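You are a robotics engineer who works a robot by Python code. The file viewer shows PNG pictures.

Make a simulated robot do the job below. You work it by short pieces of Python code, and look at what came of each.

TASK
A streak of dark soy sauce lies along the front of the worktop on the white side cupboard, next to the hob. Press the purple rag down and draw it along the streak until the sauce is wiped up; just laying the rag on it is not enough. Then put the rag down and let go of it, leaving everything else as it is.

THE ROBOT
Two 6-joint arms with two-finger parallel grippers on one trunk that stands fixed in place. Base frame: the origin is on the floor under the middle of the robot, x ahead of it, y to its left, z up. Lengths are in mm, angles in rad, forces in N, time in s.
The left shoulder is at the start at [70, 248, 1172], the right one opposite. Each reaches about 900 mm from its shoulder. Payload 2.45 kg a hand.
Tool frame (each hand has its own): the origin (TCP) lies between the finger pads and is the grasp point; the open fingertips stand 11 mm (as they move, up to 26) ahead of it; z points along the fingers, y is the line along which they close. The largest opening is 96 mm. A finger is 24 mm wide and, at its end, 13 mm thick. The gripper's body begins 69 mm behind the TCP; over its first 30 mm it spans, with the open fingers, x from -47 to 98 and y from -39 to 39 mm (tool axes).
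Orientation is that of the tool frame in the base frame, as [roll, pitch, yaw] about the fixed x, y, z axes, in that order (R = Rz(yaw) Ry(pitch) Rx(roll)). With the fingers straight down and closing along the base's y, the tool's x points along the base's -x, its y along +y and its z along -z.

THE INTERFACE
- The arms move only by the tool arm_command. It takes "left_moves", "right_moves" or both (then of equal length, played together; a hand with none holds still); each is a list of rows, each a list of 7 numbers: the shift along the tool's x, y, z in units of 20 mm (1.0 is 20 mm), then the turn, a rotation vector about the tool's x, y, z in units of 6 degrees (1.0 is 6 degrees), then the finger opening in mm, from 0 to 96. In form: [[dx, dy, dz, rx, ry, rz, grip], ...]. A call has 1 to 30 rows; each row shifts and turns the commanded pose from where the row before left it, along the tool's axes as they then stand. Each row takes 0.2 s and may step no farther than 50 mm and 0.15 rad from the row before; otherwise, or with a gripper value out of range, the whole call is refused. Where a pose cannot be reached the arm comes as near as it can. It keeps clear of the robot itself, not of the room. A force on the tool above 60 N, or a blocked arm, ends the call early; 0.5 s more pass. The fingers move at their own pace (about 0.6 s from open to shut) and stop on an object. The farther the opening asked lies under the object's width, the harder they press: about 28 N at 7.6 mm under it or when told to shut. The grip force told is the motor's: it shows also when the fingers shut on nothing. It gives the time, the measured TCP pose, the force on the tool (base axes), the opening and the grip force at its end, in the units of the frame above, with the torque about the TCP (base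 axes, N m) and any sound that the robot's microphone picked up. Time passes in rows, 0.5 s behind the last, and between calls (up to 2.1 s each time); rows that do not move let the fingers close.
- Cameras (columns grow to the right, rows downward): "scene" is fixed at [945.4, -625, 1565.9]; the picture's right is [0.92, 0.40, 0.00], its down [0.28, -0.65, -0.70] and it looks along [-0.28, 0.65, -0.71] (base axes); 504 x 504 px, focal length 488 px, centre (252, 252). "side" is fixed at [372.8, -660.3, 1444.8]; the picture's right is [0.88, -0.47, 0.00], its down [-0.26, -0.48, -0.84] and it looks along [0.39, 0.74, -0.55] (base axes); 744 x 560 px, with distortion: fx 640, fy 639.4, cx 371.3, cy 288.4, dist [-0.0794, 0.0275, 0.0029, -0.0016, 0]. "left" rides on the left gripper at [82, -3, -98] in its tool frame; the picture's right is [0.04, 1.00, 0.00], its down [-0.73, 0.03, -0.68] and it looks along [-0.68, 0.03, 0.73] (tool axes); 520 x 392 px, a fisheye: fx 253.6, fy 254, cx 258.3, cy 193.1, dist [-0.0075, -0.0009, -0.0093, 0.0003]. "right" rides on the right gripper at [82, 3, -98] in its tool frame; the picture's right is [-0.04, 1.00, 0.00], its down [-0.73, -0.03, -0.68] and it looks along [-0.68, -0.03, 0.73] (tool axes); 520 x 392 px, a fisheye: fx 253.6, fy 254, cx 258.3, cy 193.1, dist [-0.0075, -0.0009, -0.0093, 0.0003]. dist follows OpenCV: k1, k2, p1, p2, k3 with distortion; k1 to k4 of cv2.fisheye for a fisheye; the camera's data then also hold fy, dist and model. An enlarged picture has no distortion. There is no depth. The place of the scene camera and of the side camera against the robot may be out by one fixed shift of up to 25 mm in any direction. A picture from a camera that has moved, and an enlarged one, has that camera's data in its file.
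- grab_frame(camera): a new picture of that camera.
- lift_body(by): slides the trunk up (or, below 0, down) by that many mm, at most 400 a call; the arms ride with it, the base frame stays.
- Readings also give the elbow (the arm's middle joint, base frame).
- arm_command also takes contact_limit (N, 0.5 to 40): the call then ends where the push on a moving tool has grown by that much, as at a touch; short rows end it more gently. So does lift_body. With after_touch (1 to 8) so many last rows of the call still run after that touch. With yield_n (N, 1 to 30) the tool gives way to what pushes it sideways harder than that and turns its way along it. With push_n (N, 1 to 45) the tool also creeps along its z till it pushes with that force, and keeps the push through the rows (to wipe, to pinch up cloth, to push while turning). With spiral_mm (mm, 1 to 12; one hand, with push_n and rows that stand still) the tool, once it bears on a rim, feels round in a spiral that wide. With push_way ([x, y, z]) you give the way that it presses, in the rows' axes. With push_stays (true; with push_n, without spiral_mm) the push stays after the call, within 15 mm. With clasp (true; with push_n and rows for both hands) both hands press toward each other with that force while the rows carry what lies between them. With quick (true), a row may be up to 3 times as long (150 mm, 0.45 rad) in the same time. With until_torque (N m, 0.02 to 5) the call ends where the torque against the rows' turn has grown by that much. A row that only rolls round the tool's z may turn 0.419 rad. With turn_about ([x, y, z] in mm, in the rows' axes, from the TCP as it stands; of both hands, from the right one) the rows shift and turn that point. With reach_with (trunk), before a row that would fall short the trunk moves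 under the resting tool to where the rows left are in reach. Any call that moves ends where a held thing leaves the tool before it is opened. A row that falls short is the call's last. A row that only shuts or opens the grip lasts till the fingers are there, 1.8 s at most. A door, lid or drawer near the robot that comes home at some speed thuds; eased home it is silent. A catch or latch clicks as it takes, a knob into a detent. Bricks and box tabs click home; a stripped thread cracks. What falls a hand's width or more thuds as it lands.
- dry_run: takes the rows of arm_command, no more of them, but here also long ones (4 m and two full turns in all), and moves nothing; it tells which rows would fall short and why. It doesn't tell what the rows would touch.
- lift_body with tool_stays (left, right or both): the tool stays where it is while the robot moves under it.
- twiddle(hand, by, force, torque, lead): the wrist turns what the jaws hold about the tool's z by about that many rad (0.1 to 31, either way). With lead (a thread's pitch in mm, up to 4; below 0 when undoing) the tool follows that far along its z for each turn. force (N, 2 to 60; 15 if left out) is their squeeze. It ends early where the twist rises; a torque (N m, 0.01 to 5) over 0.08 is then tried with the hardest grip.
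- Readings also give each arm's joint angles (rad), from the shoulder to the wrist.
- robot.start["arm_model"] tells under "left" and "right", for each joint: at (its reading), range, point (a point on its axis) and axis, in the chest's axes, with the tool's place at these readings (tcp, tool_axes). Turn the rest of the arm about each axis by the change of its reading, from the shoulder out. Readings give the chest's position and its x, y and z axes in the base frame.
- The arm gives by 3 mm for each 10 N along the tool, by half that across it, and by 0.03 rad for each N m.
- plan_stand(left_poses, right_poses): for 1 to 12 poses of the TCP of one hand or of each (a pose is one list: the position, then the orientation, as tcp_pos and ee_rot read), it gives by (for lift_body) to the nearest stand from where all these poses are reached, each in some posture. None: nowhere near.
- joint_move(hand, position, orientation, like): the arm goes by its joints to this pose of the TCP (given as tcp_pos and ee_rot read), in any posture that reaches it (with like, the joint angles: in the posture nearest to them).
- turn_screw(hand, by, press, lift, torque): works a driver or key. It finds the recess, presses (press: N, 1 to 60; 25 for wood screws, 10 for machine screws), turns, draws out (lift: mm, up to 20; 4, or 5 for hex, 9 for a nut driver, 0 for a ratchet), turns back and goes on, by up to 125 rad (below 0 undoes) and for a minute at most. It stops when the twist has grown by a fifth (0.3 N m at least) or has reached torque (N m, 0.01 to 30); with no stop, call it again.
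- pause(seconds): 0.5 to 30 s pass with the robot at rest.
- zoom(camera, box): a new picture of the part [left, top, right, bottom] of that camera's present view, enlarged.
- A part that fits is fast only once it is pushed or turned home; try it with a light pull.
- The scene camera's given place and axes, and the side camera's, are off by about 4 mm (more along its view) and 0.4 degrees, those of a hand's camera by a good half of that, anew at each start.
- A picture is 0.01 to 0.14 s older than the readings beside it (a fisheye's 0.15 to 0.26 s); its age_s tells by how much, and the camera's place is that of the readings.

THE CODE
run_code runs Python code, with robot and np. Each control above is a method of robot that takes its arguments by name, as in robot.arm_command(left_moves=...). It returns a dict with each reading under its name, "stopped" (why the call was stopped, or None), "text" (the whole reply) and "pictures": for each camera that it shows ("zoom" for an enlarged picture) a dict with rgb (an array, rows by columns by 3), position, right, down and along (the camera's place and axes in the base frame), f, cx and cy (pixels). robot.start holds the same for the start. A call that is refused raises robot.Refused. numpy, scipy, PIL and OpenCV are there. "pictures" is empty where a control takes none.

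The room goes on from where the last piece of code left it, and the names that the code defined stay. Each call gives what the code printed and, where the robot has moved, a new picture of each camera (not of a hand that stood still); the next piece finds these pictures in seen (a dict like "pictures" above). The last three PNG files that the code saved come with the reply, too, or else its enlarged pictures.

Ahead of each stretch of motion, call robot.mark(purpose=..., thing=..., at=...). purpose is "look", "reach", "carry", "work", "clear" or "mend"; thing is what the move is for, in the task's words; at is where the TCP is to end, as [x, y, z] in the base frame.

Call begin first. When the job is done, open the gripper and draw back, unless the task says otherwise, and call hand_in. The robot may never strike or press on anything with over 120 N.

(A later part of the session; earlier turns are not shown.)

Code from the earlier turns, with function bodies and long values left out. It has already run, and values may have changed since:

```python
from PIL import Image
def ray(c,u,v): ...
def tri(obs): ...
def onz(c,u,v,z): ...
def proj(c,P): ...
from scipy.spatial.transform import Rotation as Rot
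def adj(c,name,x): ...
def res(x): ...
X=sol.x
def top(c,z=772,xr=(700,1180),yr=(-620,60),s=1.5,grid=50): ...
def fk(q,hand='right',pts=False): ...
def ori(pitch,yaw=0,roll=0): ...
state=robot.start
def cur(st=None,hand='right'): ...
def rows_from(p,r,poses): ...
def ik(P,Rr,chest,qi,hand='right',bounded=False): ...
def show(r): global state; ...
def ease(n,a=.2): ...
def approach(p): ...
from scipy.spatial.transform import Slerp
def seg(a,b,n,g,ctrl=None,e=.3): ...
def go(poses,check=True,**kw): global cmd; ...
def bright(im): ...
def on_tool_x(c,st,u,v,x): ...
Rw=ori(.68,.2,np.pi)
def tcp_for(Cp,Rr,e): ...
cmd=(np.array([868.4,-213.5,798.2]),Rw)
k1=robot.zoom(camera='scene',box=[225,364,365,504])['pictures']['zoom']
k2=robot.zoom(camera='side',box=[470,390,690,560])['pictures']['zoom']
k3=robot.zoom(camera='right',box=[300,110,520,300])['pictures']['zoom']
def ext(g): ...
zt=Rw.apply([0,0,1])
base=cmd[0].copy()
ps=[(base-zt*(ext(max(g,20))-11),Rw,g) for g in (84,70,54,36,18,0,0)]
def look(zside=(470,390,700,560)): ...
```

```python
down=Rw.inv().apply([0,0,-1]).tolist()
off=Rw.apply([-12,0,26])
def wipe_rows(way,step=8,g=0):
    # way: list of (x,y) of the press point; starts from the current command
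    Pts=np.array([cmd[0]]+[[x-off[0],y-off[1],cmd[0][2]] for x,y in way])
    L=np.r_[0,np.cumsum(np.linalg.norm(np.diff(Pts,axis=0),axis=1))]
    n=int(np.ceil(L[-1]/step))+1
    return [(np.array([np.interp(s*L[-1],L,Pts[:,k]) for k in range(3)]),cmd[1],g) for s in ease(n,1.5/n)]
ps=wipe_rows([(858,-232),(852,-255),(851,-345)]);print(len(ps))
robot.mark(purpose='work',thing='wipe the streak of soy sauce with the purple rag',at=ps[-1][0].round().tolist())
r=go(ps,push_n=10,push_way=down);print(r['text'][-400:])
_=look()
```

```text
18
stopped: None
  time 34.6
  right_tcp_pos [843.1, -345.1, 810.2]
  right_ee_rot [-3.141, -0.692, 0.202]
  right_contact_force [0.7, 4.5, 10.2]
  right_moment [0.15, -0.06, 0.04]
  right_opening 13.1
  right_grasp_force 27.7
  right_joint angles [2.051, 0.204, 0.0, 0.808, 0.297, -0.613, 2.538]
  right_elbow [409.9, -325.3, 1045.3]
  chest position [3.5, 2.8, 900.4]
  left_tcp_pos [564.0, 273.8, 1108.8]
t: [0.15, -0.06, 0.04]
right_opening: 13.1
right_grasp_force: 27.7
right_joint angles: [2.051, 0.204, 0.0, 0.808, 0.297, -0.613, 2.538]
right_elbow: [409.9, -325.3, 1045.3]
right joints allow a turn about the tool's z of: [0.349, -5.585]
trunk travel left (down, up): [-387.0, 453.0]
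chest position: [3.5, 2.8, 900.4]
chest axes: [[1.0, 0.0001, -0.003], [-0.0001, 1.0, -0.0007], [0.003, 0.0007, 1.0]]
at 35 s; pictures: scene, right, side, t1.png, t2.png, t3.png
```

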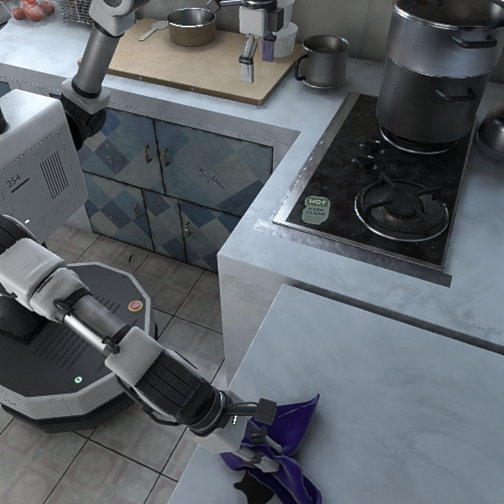

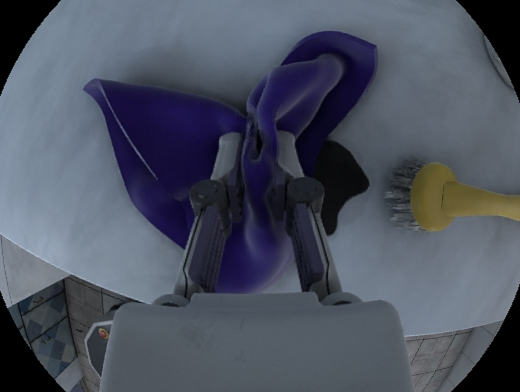

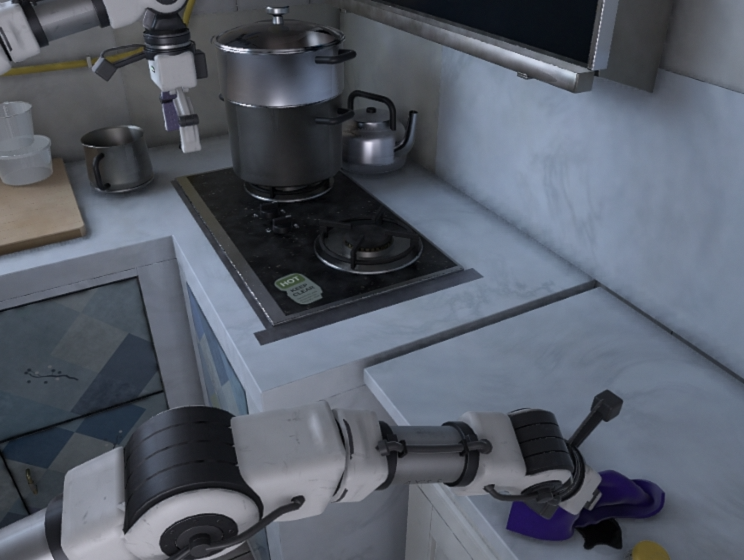

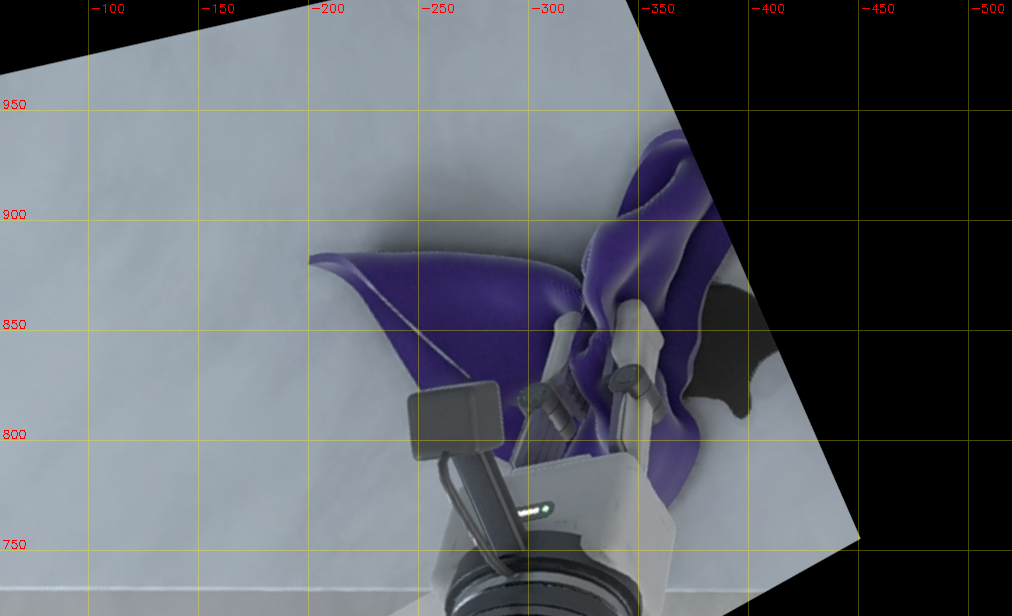

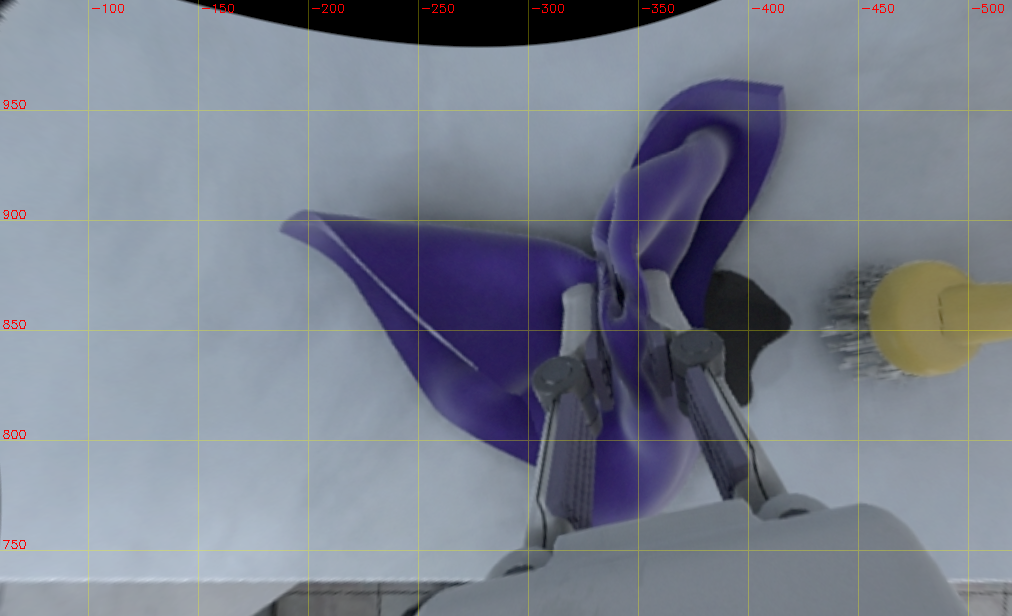

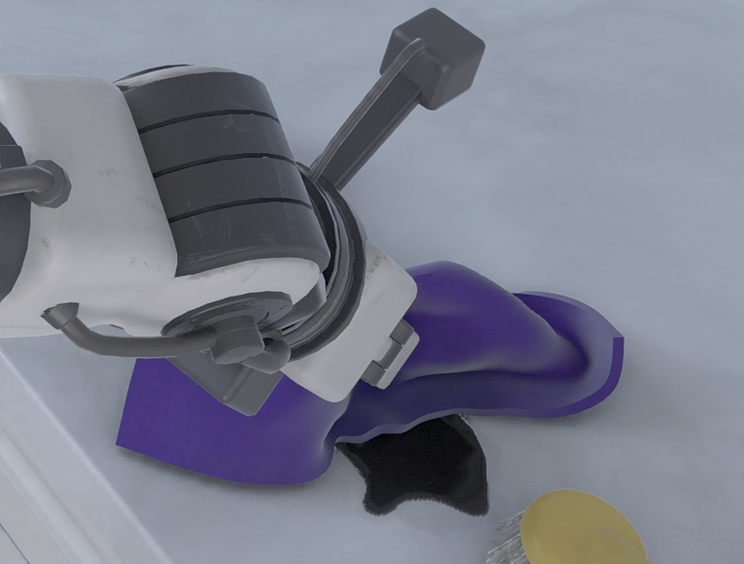

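```python
c0=cmd
ps1=wipe_rows([(851,-402)],step=7)
cmd=(ps1[-1][0],Rw);ps2=wipe_rows([(838,-400),(833,-385),(833,-240)],step=9.5);cmd=c0
ps=ps1+ps2;print(len(ps))
robot.mark(purpose='work',thing='wipe the streak of soy sauce with the purple rag',at=ps[-1][0].round().tolist())
r=go(ps,push_n=10,push_way=down)
_=look()
```

```text
30
stopped: None
  time 41.1
  right_tcp_pos [824.7, -243.8, 810.0]
  right_ee_rot [3.139, -0.687, 0.203]
  right_contact_force [-1.2, -3.2, 9.7]
  right_moment [-0.04, -0.06, -0.01]
  right_opening 13.1
  right_grasp_force 26.7
  right_joint angles [2.154, 0.037, 0.0, 1.042, 0.297, -0.45, 2.679]
  right_elbow [401.1, -260.0, 1086.0]
  chest position [1.7, -0.3, 902.0]
  left_tcp_pos [564.8, 272.3, 1108.2]
at 41 s; pictures: scene, right, side, t1.png, t2.png, t3.png
```

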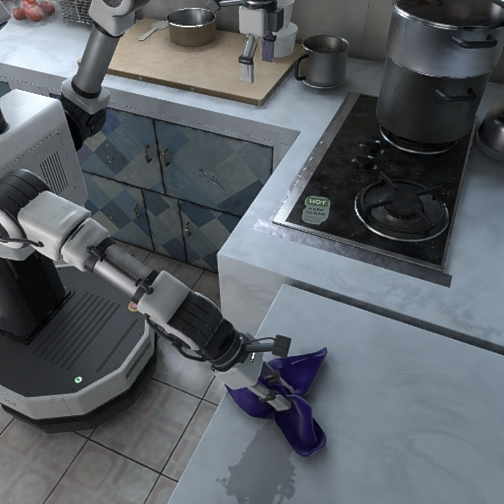

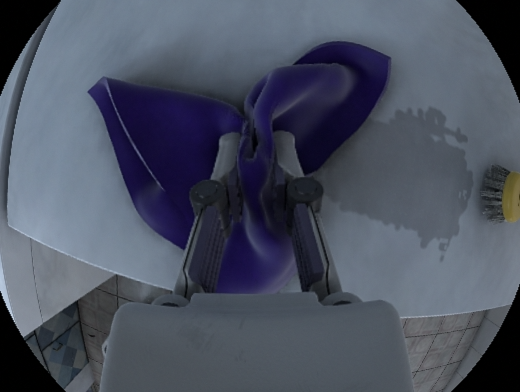

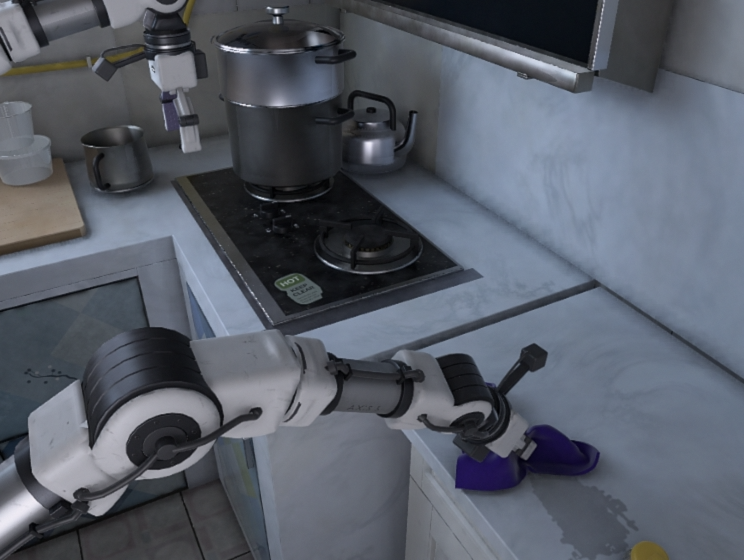

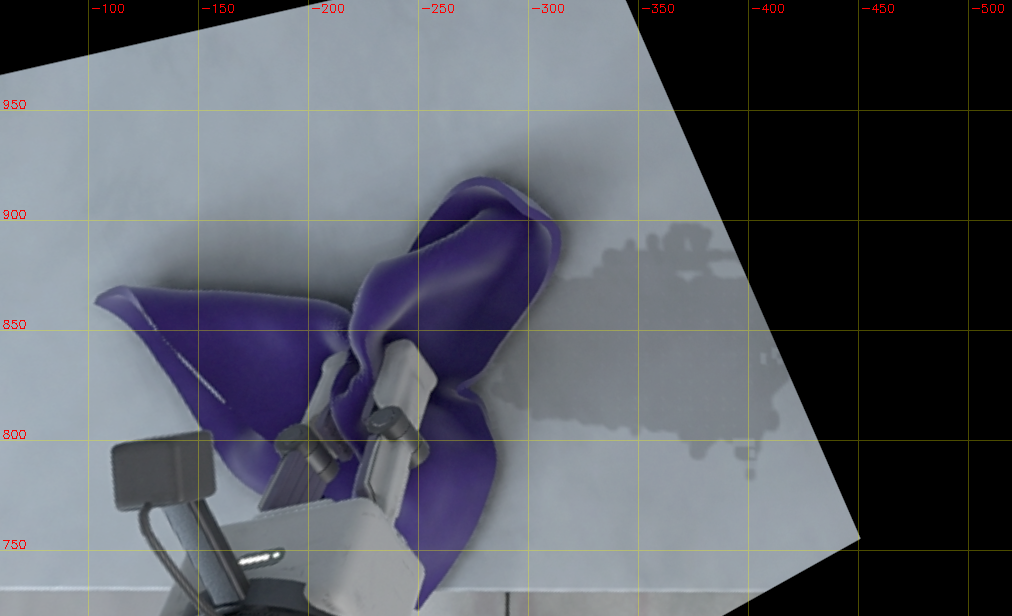

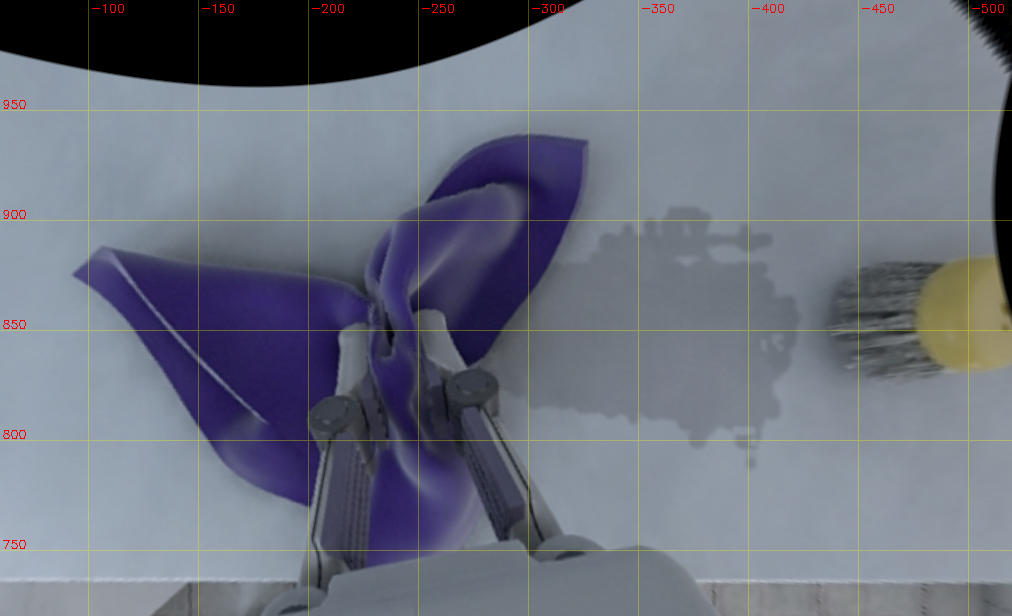

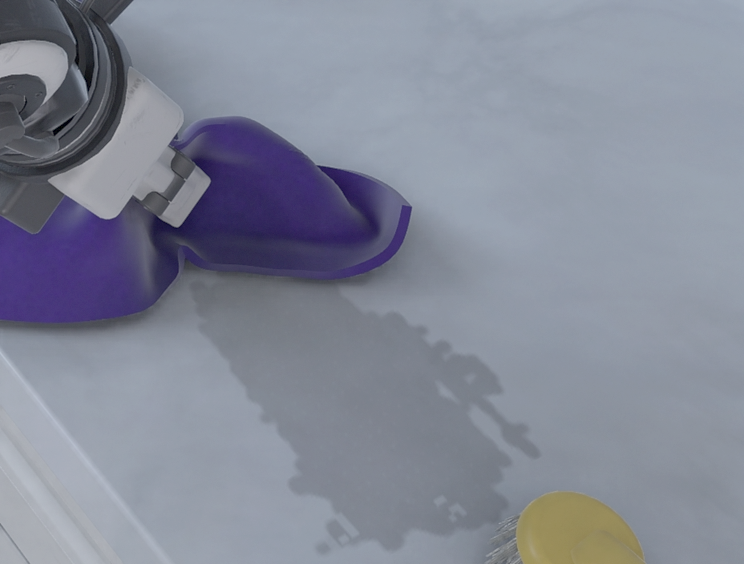

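```python
def film(c,name):
    a=top(adj(c,name,X),z=776,xr=(760,940),yr=(-450,-230),s=4,grid=50).astype(float)
    m=np.median(a[40:80,500:600].reshape(-1,3),0)
    return np.clip((a/m-0.7)/0.45*255,0,255).astype(np.uint8)
F1=_
def samp(c,name,P):
    u,v=proj(adj(c,name,X),[P[0],P[1],776])[0].round().astype(int);return c['rgb'][v-4:v+5,u-4:u+5].reshape(-1,3).mean(0).round(1)
for P in ((840,-340),(840,-380),(865,-360),(815,-360),(785,-350),(920,-370)):print(P,samp(F1[1],'side',P),samp(F1[0],'scene',P))
ps=wipe_rows([(868,-262),(878,-290),(878,-392),(868,-402),(855,-402)],step=8);print(len(ps))
robot.mark(purpose='work',thing='wipe the rest of the soy sauce with the purple rag',at=ps[-1][0].round().tolist())
r=go(ps,push_n=13,push_way=down)
ps=wipe_rows([(850,-390),(850,-235)],step=8)
robot.mark(purpose='work',thing='wipe the rest of the soy sauce with the purple rag',at=ps[-1][0].round().tolist())
r=go(ps,push_n=13,push_way=down,check=False)
F2=look()
for P in ((840,-340),(840,-380),(865,-360),(815,-360),(785,-350),(920,-370)):print(P,samp(F2[1],'side',P),samp(F2[0],'scene',P))
```

```text
(840, -340) [78.6 85.4 96.5] [85.4 92.  98.9]
(840, -380) [80.6 86.8 98.4] [ 88.9  95.1 102.6]
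(865, -360) [76.7 82.3 93.9] [84.  90.2 97.5]
(815, -360) [ 81.9  87.9 100.5] [ 92.7  98.8 107.3]
(785, -350) [105.3 113.6 129.7] [117.4 126.8 137.2]
(920, -370) [ 98.2 106.9 121.6] [110.9 120.3 130.9]
27
Traceback (most recent call last):
  File "code24", line 12, in <module>
    r=go(ps,push_n=13,push_way=down)
  File "code14", line 17, in go
    assert 'every row' in d['text'],d['text']
           ^^^^^^^^^^^^^^^^^^^^^^^^
AssertionError: right hand would fall short: row 22 (row 22: the arm is stretched; short by 9.0 mm and 0.0 rad; another posture of the arm reaches the last pose; with reach_with the robot looks for a place from which the rows are in reach)
at 41 s; pictures: scene, side
```

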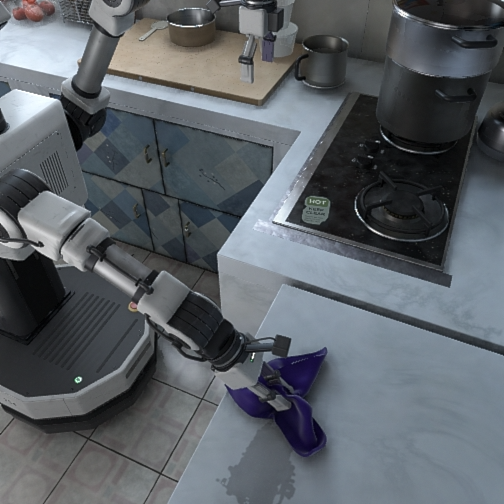

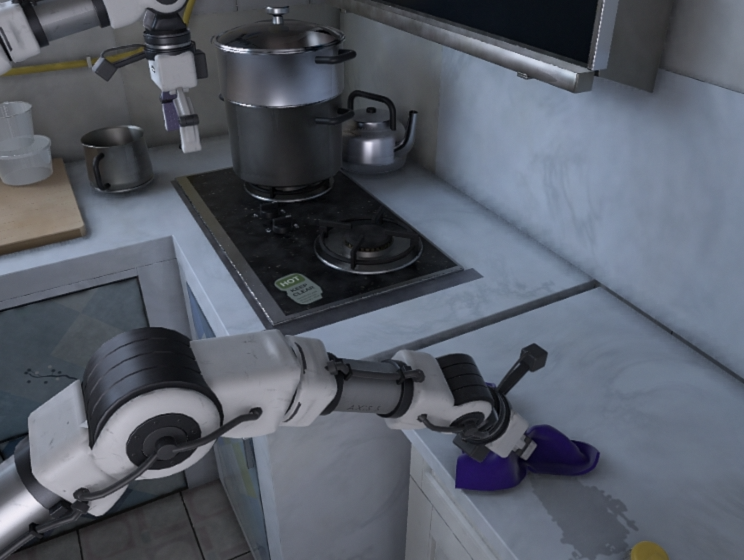

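```python
def wipe2(way,R1=None,step=8,g=0,turn_len=50):
    R0=cmd[1];R1=R0 if R1 is None else R1
    C0=cmd[0]+R0.apply([-12,0,26])
    Pts=np.array([C0]+[[x,y,C0[2]] for x,y in way])
    L=np.r_[0,np.cumsum(np.linalg.norm(np.diff(Pts,axis=0),axis=1))]
    n=int(np.ceil(L[-1]/step))+1;sl=Slerp([0,1],Rot.concatenate([R0,R1]));out=[]
    for s in ease(n,1.5/n):
        Rr=sl(min(1,s*L[-1]/turn_len))
        out.append((np.array([np.interp(s*L[-1],L,Pts[:,k]) for k in range(3)])-Rr.apply([-12,0,26]),Rr,g))
    return out
Rw2=ori(.79,.2,np.pi);down=Rw2.inv().apply([0,0,-1]).tolist()
ps=wipe2([(868,-262),(878,-290),(878,-392),(868,-402),(855,-402)],Rw2);print(len(ps))
robot.mark(purpose='work',thing='wipe the rest of the soy sauce with the purple rag',at=ps[-1][0].round().tolist())
r=go(ps,push_n=13,push_way=down)
assert r['stopped'] is None
ps=wipe2([(850,-390),(850,-235)])
robot.mark(purpose='work',thing='wipe the rest of the soy sauce with the purple rag',at=ps[-1][0].round().tolist())
r=go(ps,push_n=13,push_way=down,check=False)
F2=look()
for P in ((840,-340),(840,-380),(865,-360),(815,-360),(785,-350),(920,-370)):print(P,samp(F2[1],'side',P),samp(F2[0],'scene',P))
```

```text
27
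stopped: None
  time 46.9
  right_tcp_pos [844.8, -404.1, 809.8]
  right_ee_rot [3.141, -0.806, 0.194]
  right_contact_force [3.9, 1.0, 12.6]
  right_moment [0.14, -0.18, 0.03]
  right_opening 13.1
  right_grasp_force 26.9
  right_joint angles [2.042, 0.309, 0.0, 0.822, 0.471, -0.529, 2.292]
  right_elbow [402.0, -364.0, 1036.9]
  chest position [1.8, 0.0, 902.0]
  left_tcp_pos [564.9, 272.7, 1107.9]
stopped: None
  time 51.7
  right_tcp_pos [837.0, -238.4, 809.7]
  right_ee_rot [3.137, -0.799, 0.197]
  right_contact_force [1.0, -4.5, 11.9]
  right_moment [-0.05, -0.1, 0.0]
  right_opening 13.1
  right_grasp_force 26.5
  right_joint angles [2.145, 0.033, 0.0, 1.084, 0.492, -0.305, 2.498]
  right_elbow [400.2, -260.1, 1077.6]
  chest position [1.5, -0.3, 902.1]
  left_tcp_pos [564.9, 272.1, 1108.3]
(840, -340) [ 90.   97.7 111. ] [ 98.  106.  114.2]
(840, -380) [ 89.7  96.3 109.7] [ 98.9 106.3 114.6]
(865, -360) [ 86.1  92.9 105.8] [ 93.5 101.1 109. ]
(815, -360) [ 92.4  98.9 113.5] [103.5 110.7 120.1]
(785, -350) [103.6 111.9 127.3] [116.  125.1 135.4]
(920, -370) [ 96.7 105.2 119.8] [110.  119.6 129.4]
at 52 s; pictures: scene, right, side, t1.png, t2.png, t3.png
```

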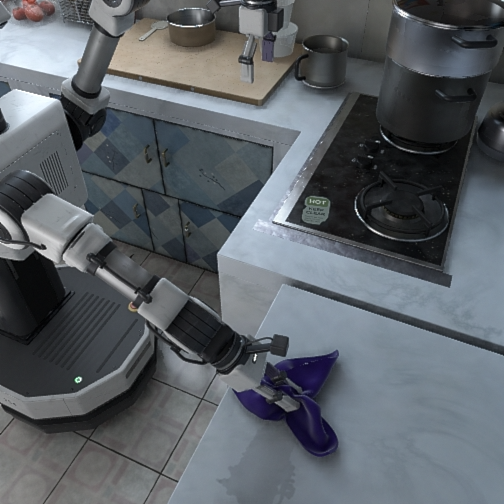

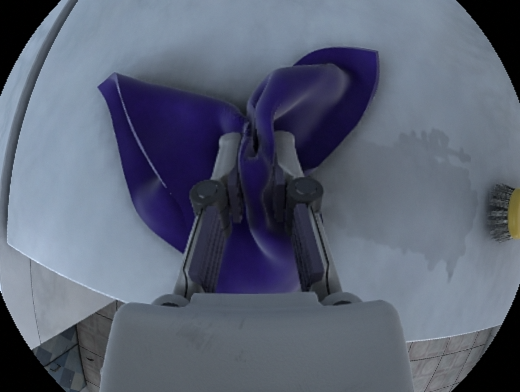

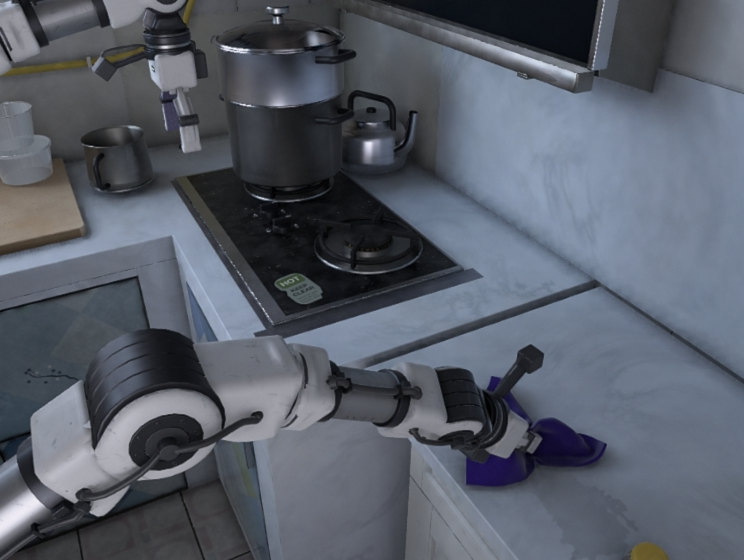

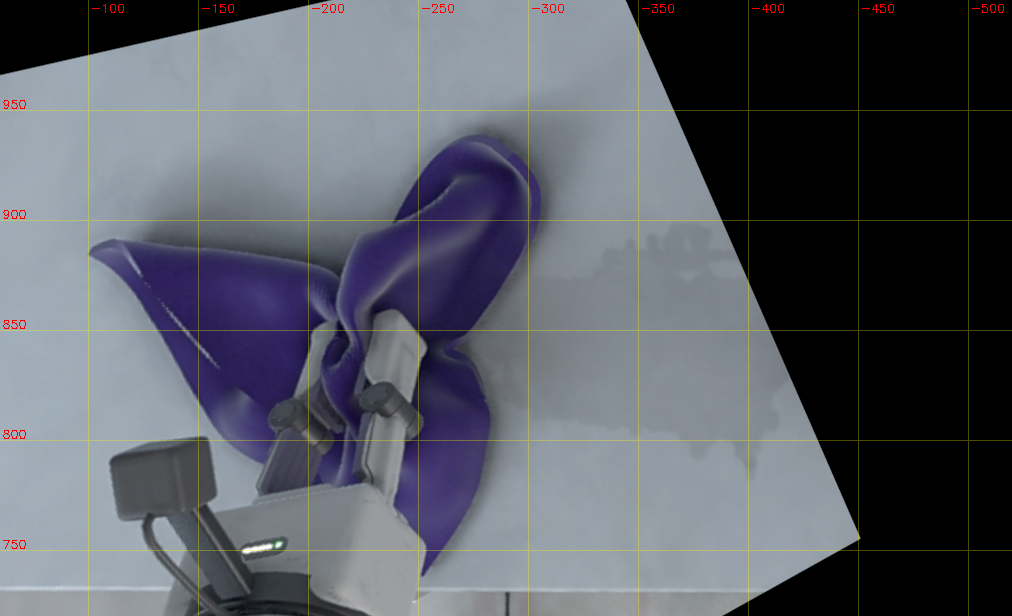

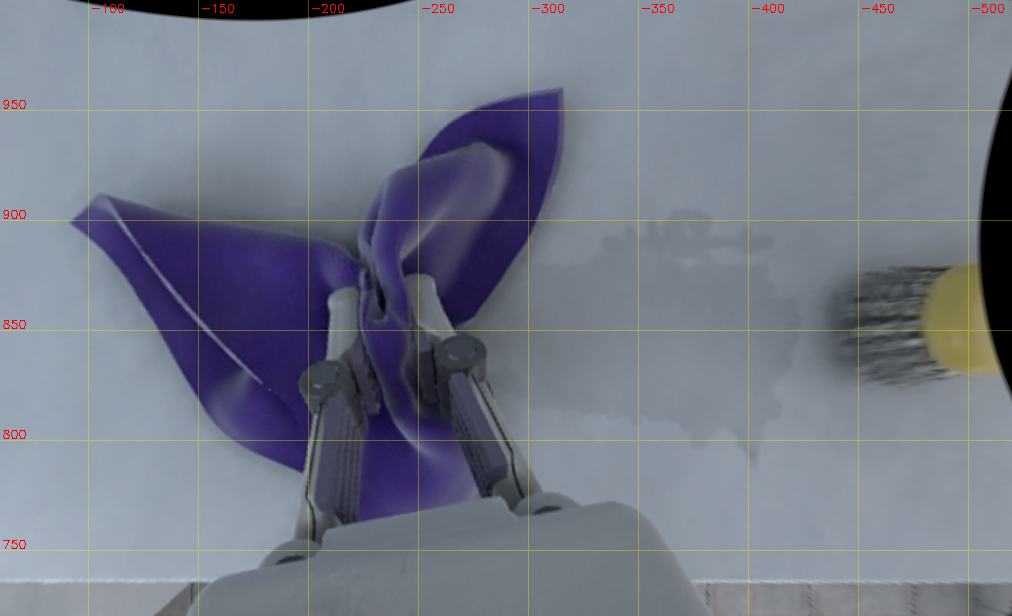

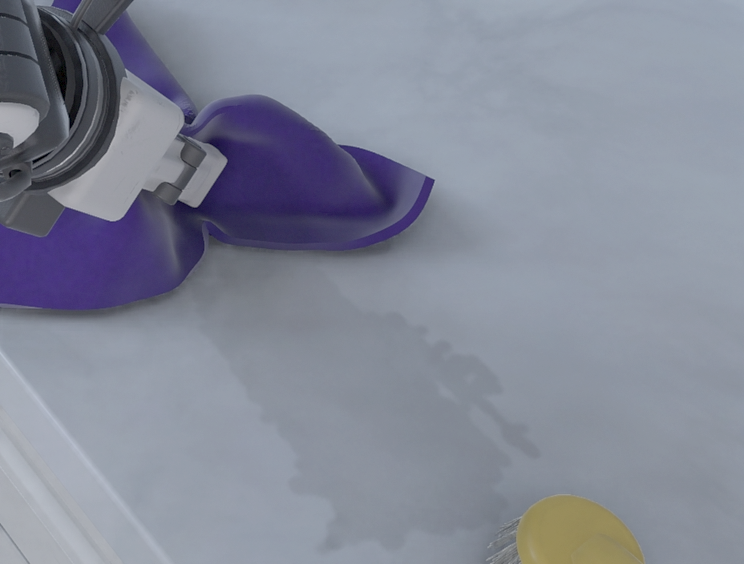

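```python
cmd=(np.array([cmd[0][0],cmd[0][1],809.0]),cmd[1])
E=(np.array([878,-170,811.]),Rw2)
ps=seg(cmd,E,9,0,ctrl=(cmd[0]+E[0])/2+[0,0,45])
q=state['right_joint angles']
for P,Rr,g in ps:
    q,e=ik(P,Rr,np.array(state['chest position'])+[4,0,0],q)
    assert q[6]<2.97 and q[5]<-.12 and e<1,(P,q,e)
robot.mark(purpose='carry',thing='purple rag (put it down on the worktop)',at=E[0].tolist())
r=go(ps)
F3=look()
for P in ((840,-340),(840,-380),(865,-360),(815,-360),(785,-350),(920,-370)):print(P,samp(F3[1],'side',P),samp(F3[0],'scene',P))
```

```text
stopped: None
  time 54.7
  right_tcp_pos [874.2, -169.4, 810.1]
  right_ee_rot [3.141, -0.8, 0.198]
  right_contact_force [-1.5, -3.4, 10.0]
  right_moment [-0.01, -0.02, 0.0]
  right_opening 12.7
  right_grasp_force 26.8
  right_joint angles [2.0, -0.079, 0.0, 0.768, 0.271, -0.445, 2.831]
  right_elbow [425.4, -219.9, 1027.5]
  chest position [1.6, -0.1, 902.2]
  left_tcp_pos [564.5, 272.6, 1108.4]
(840, -340) [100.5 110.1 125.9] [110.  120.3 130.7]
(840, -380) [ 95.5 102.8 117.6] [107.1 115.6 125. ]
(865, -360) [ 93.6 101.8 116.8] [102.8 112.  121.2]
(815, -360) [ 98.6 106.2 121.8] [111.6 119.5 129.8]
(785, -350) [108.5 117.4 132.9] [119.7 129.4 139.1]
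(920, -370) [ 98.2 107.  122.4] [109.1 119.3 129.3]
at 55 s; pictures: scene, right, side, t1.png, t2.png, t3.png
```

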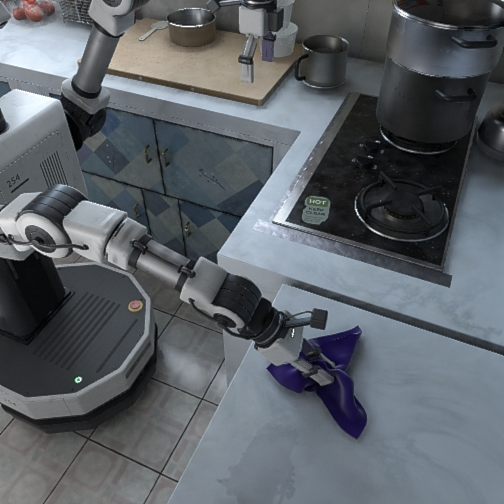

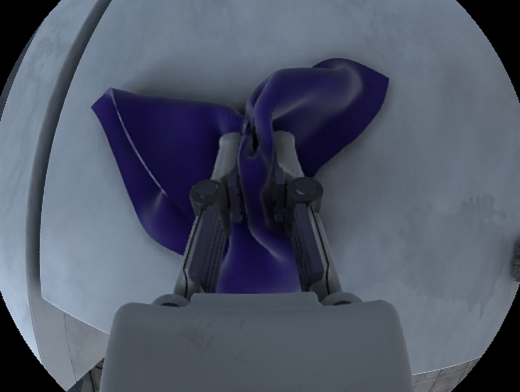

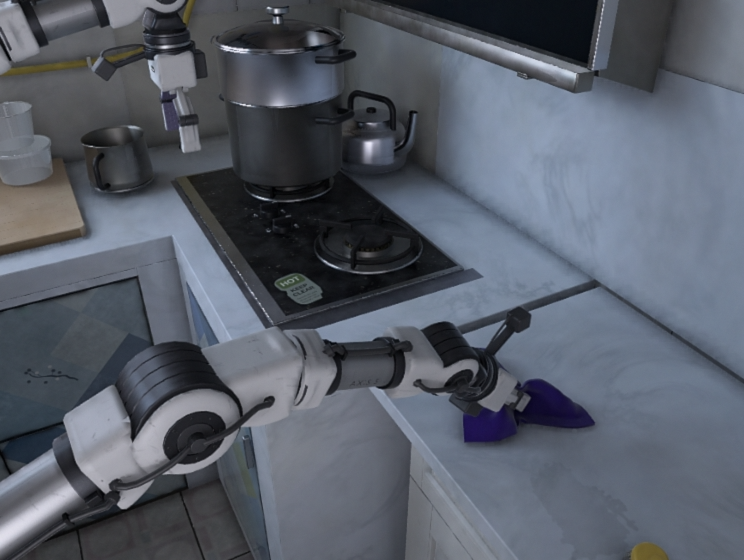

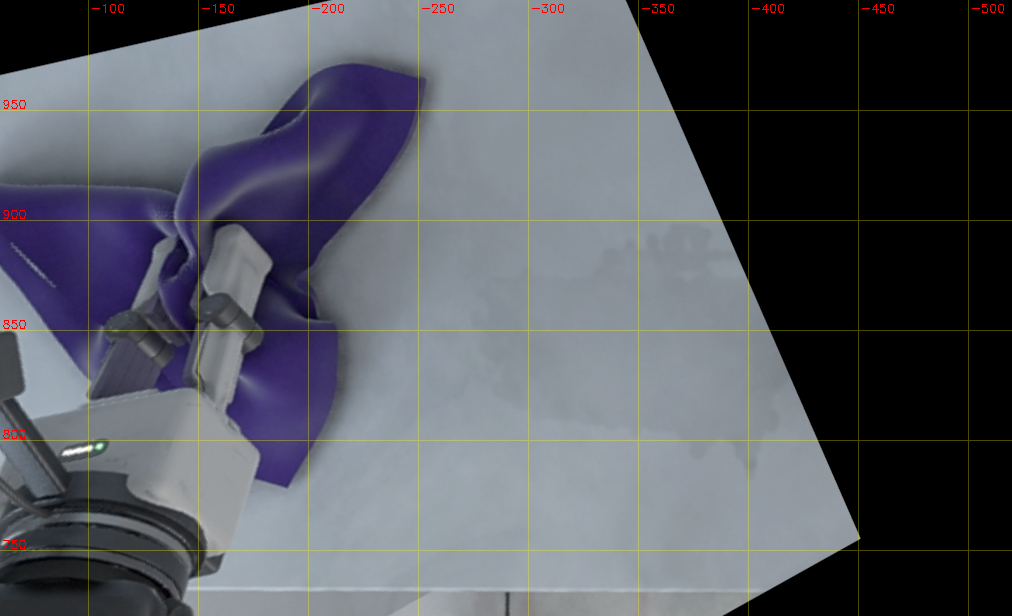

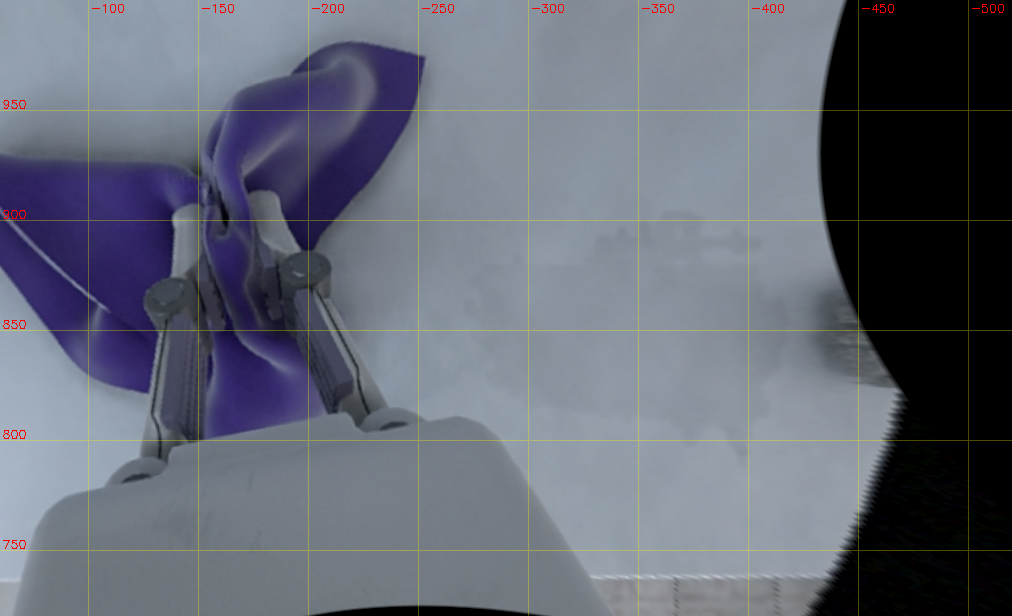

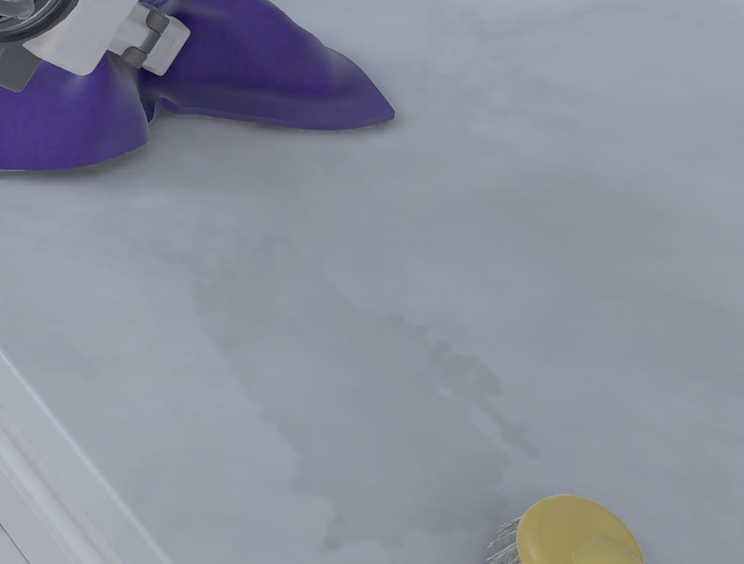

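```python
s0=cmd
Cl=(s0[0]+[-85,-17,115],Rw2)
ps=[(s0[0]+[0,0,2],Rw2,35),(s0[0]+[-1,0,4],Rw2,60)]
ps+=seg((ps[-1][0],Rw2),Cl,9,70,ctrl=s0[0]+[-30,-6,65])
robot.mark(purpose='clear',thing='purple rag',at=Cl[0].round().tolist())
r=go(ps)
k1=robot.zoom(camera='side',box=[440,330,744,560])['pictures']['zoom']
k2=robot.zoom(camera='left',box=[10,110,170,270])['pictures']['zoom']
k3=robot.zoom(camera='scene',box=[185,304,385,504])['pictures']['zoom']
```

```text
stopped: None
  time 57.3
  right_tcp_pos [789.8, -187.6, 918.0]
  right_ee_rot [3.141, -0.794, 0.198]
  right_contact_force [0.7, -0.8, 0.2]
  right_moment [-0.01, 0.0, -0.01]
  right_opening 70.4
  right_grasp_force 0.1
  right_joint angles [2.41, -0.065, 0.0, 1.246, 0.386, -0.391, 2.707]
  right_elbow [340.5, -223.8, 1162.2]
  chest position [3.9, -0.2, 900.8]
  left_tcp_pos [564.6, 271.9, 1108.3]
at 57 s; pictures: scene, right, side, 197_zoom.png, 198_zoom.png, 199_zoom.png
```

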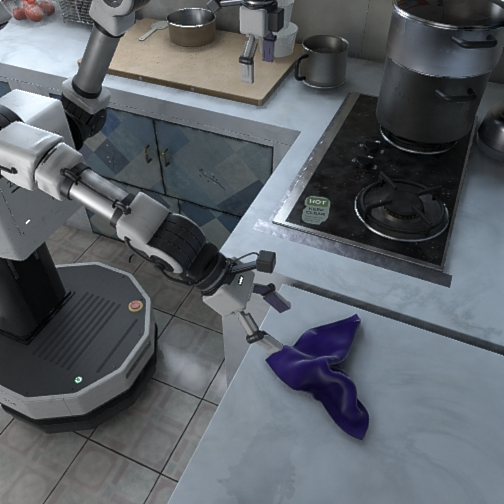

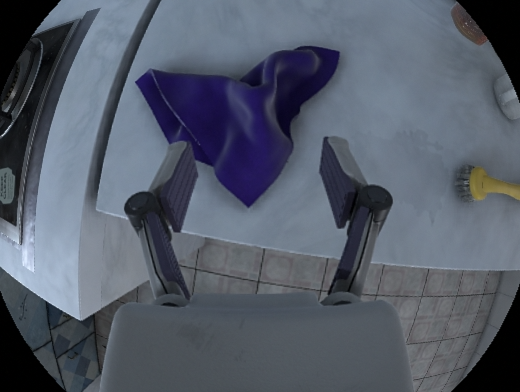

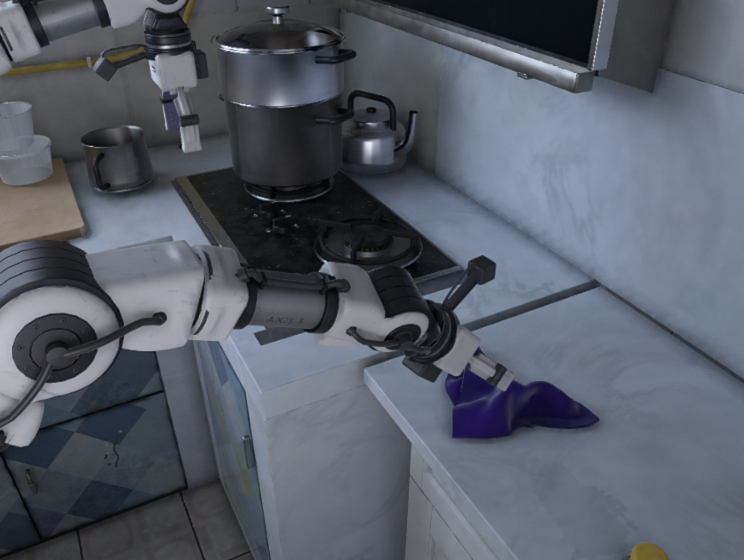

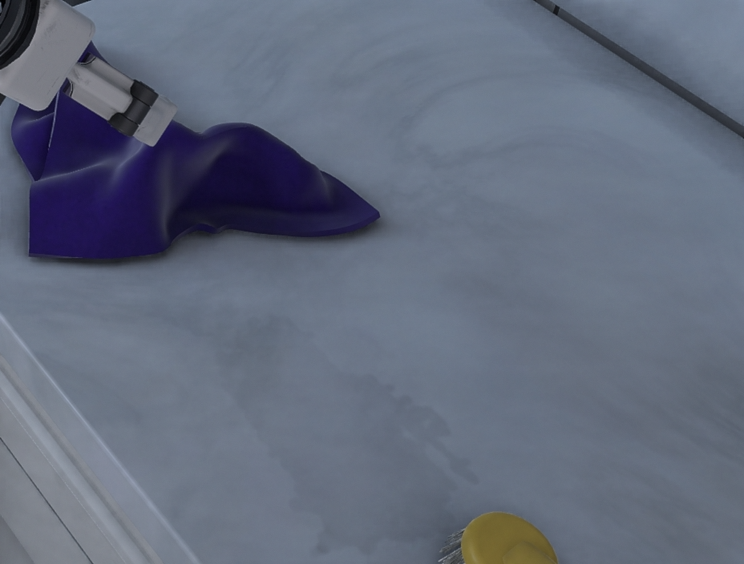

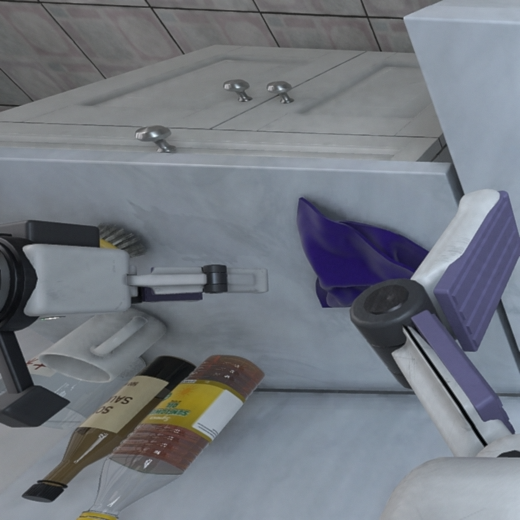

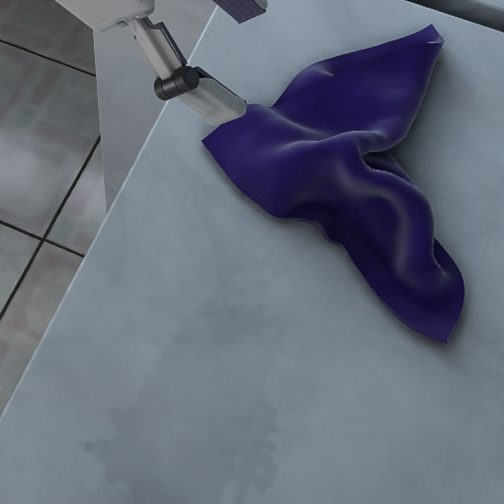

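```python
r=robot.pause(seconds=15)
k1=robot.zoom(camera='side',box=[470,390,700,560])['pictures']['zoom']
k2=robot.zoom(camera='right',box=[370,130,510,250])['pictures']['zoom']
```

```text
at 72 s; pictures: scene, side, 202_zoom.png, 203_zoom.png
```

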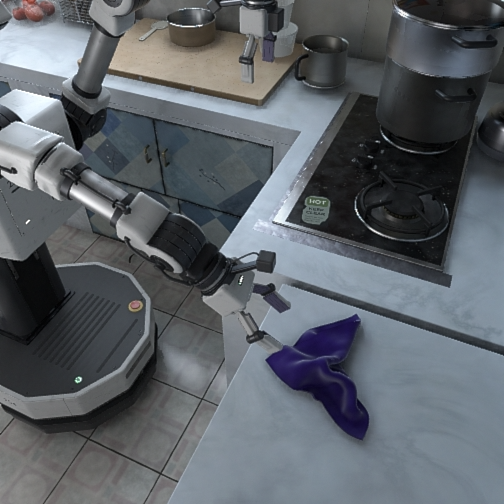

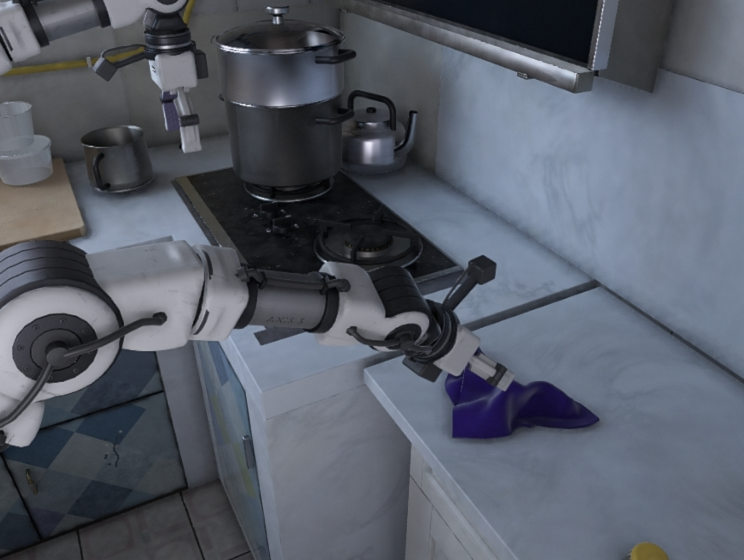

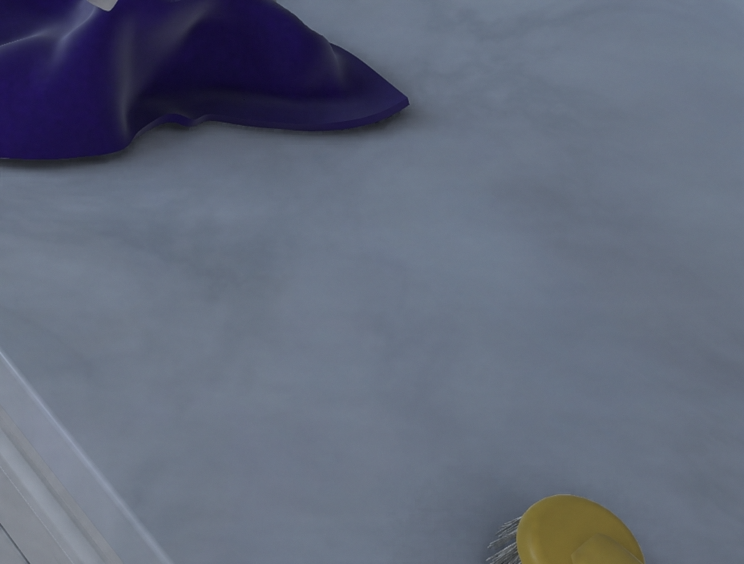

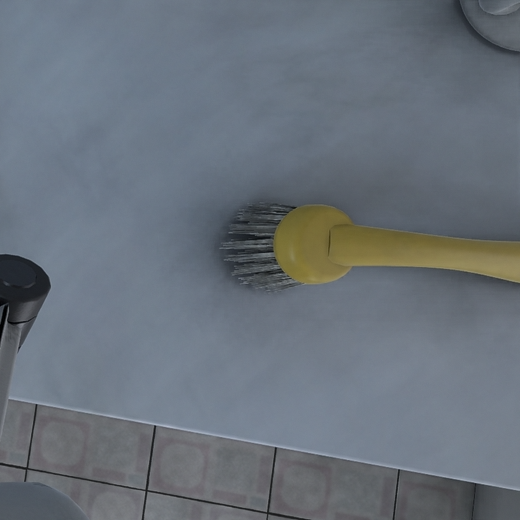

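Request:
hand_in()

```text
Handed in.
```

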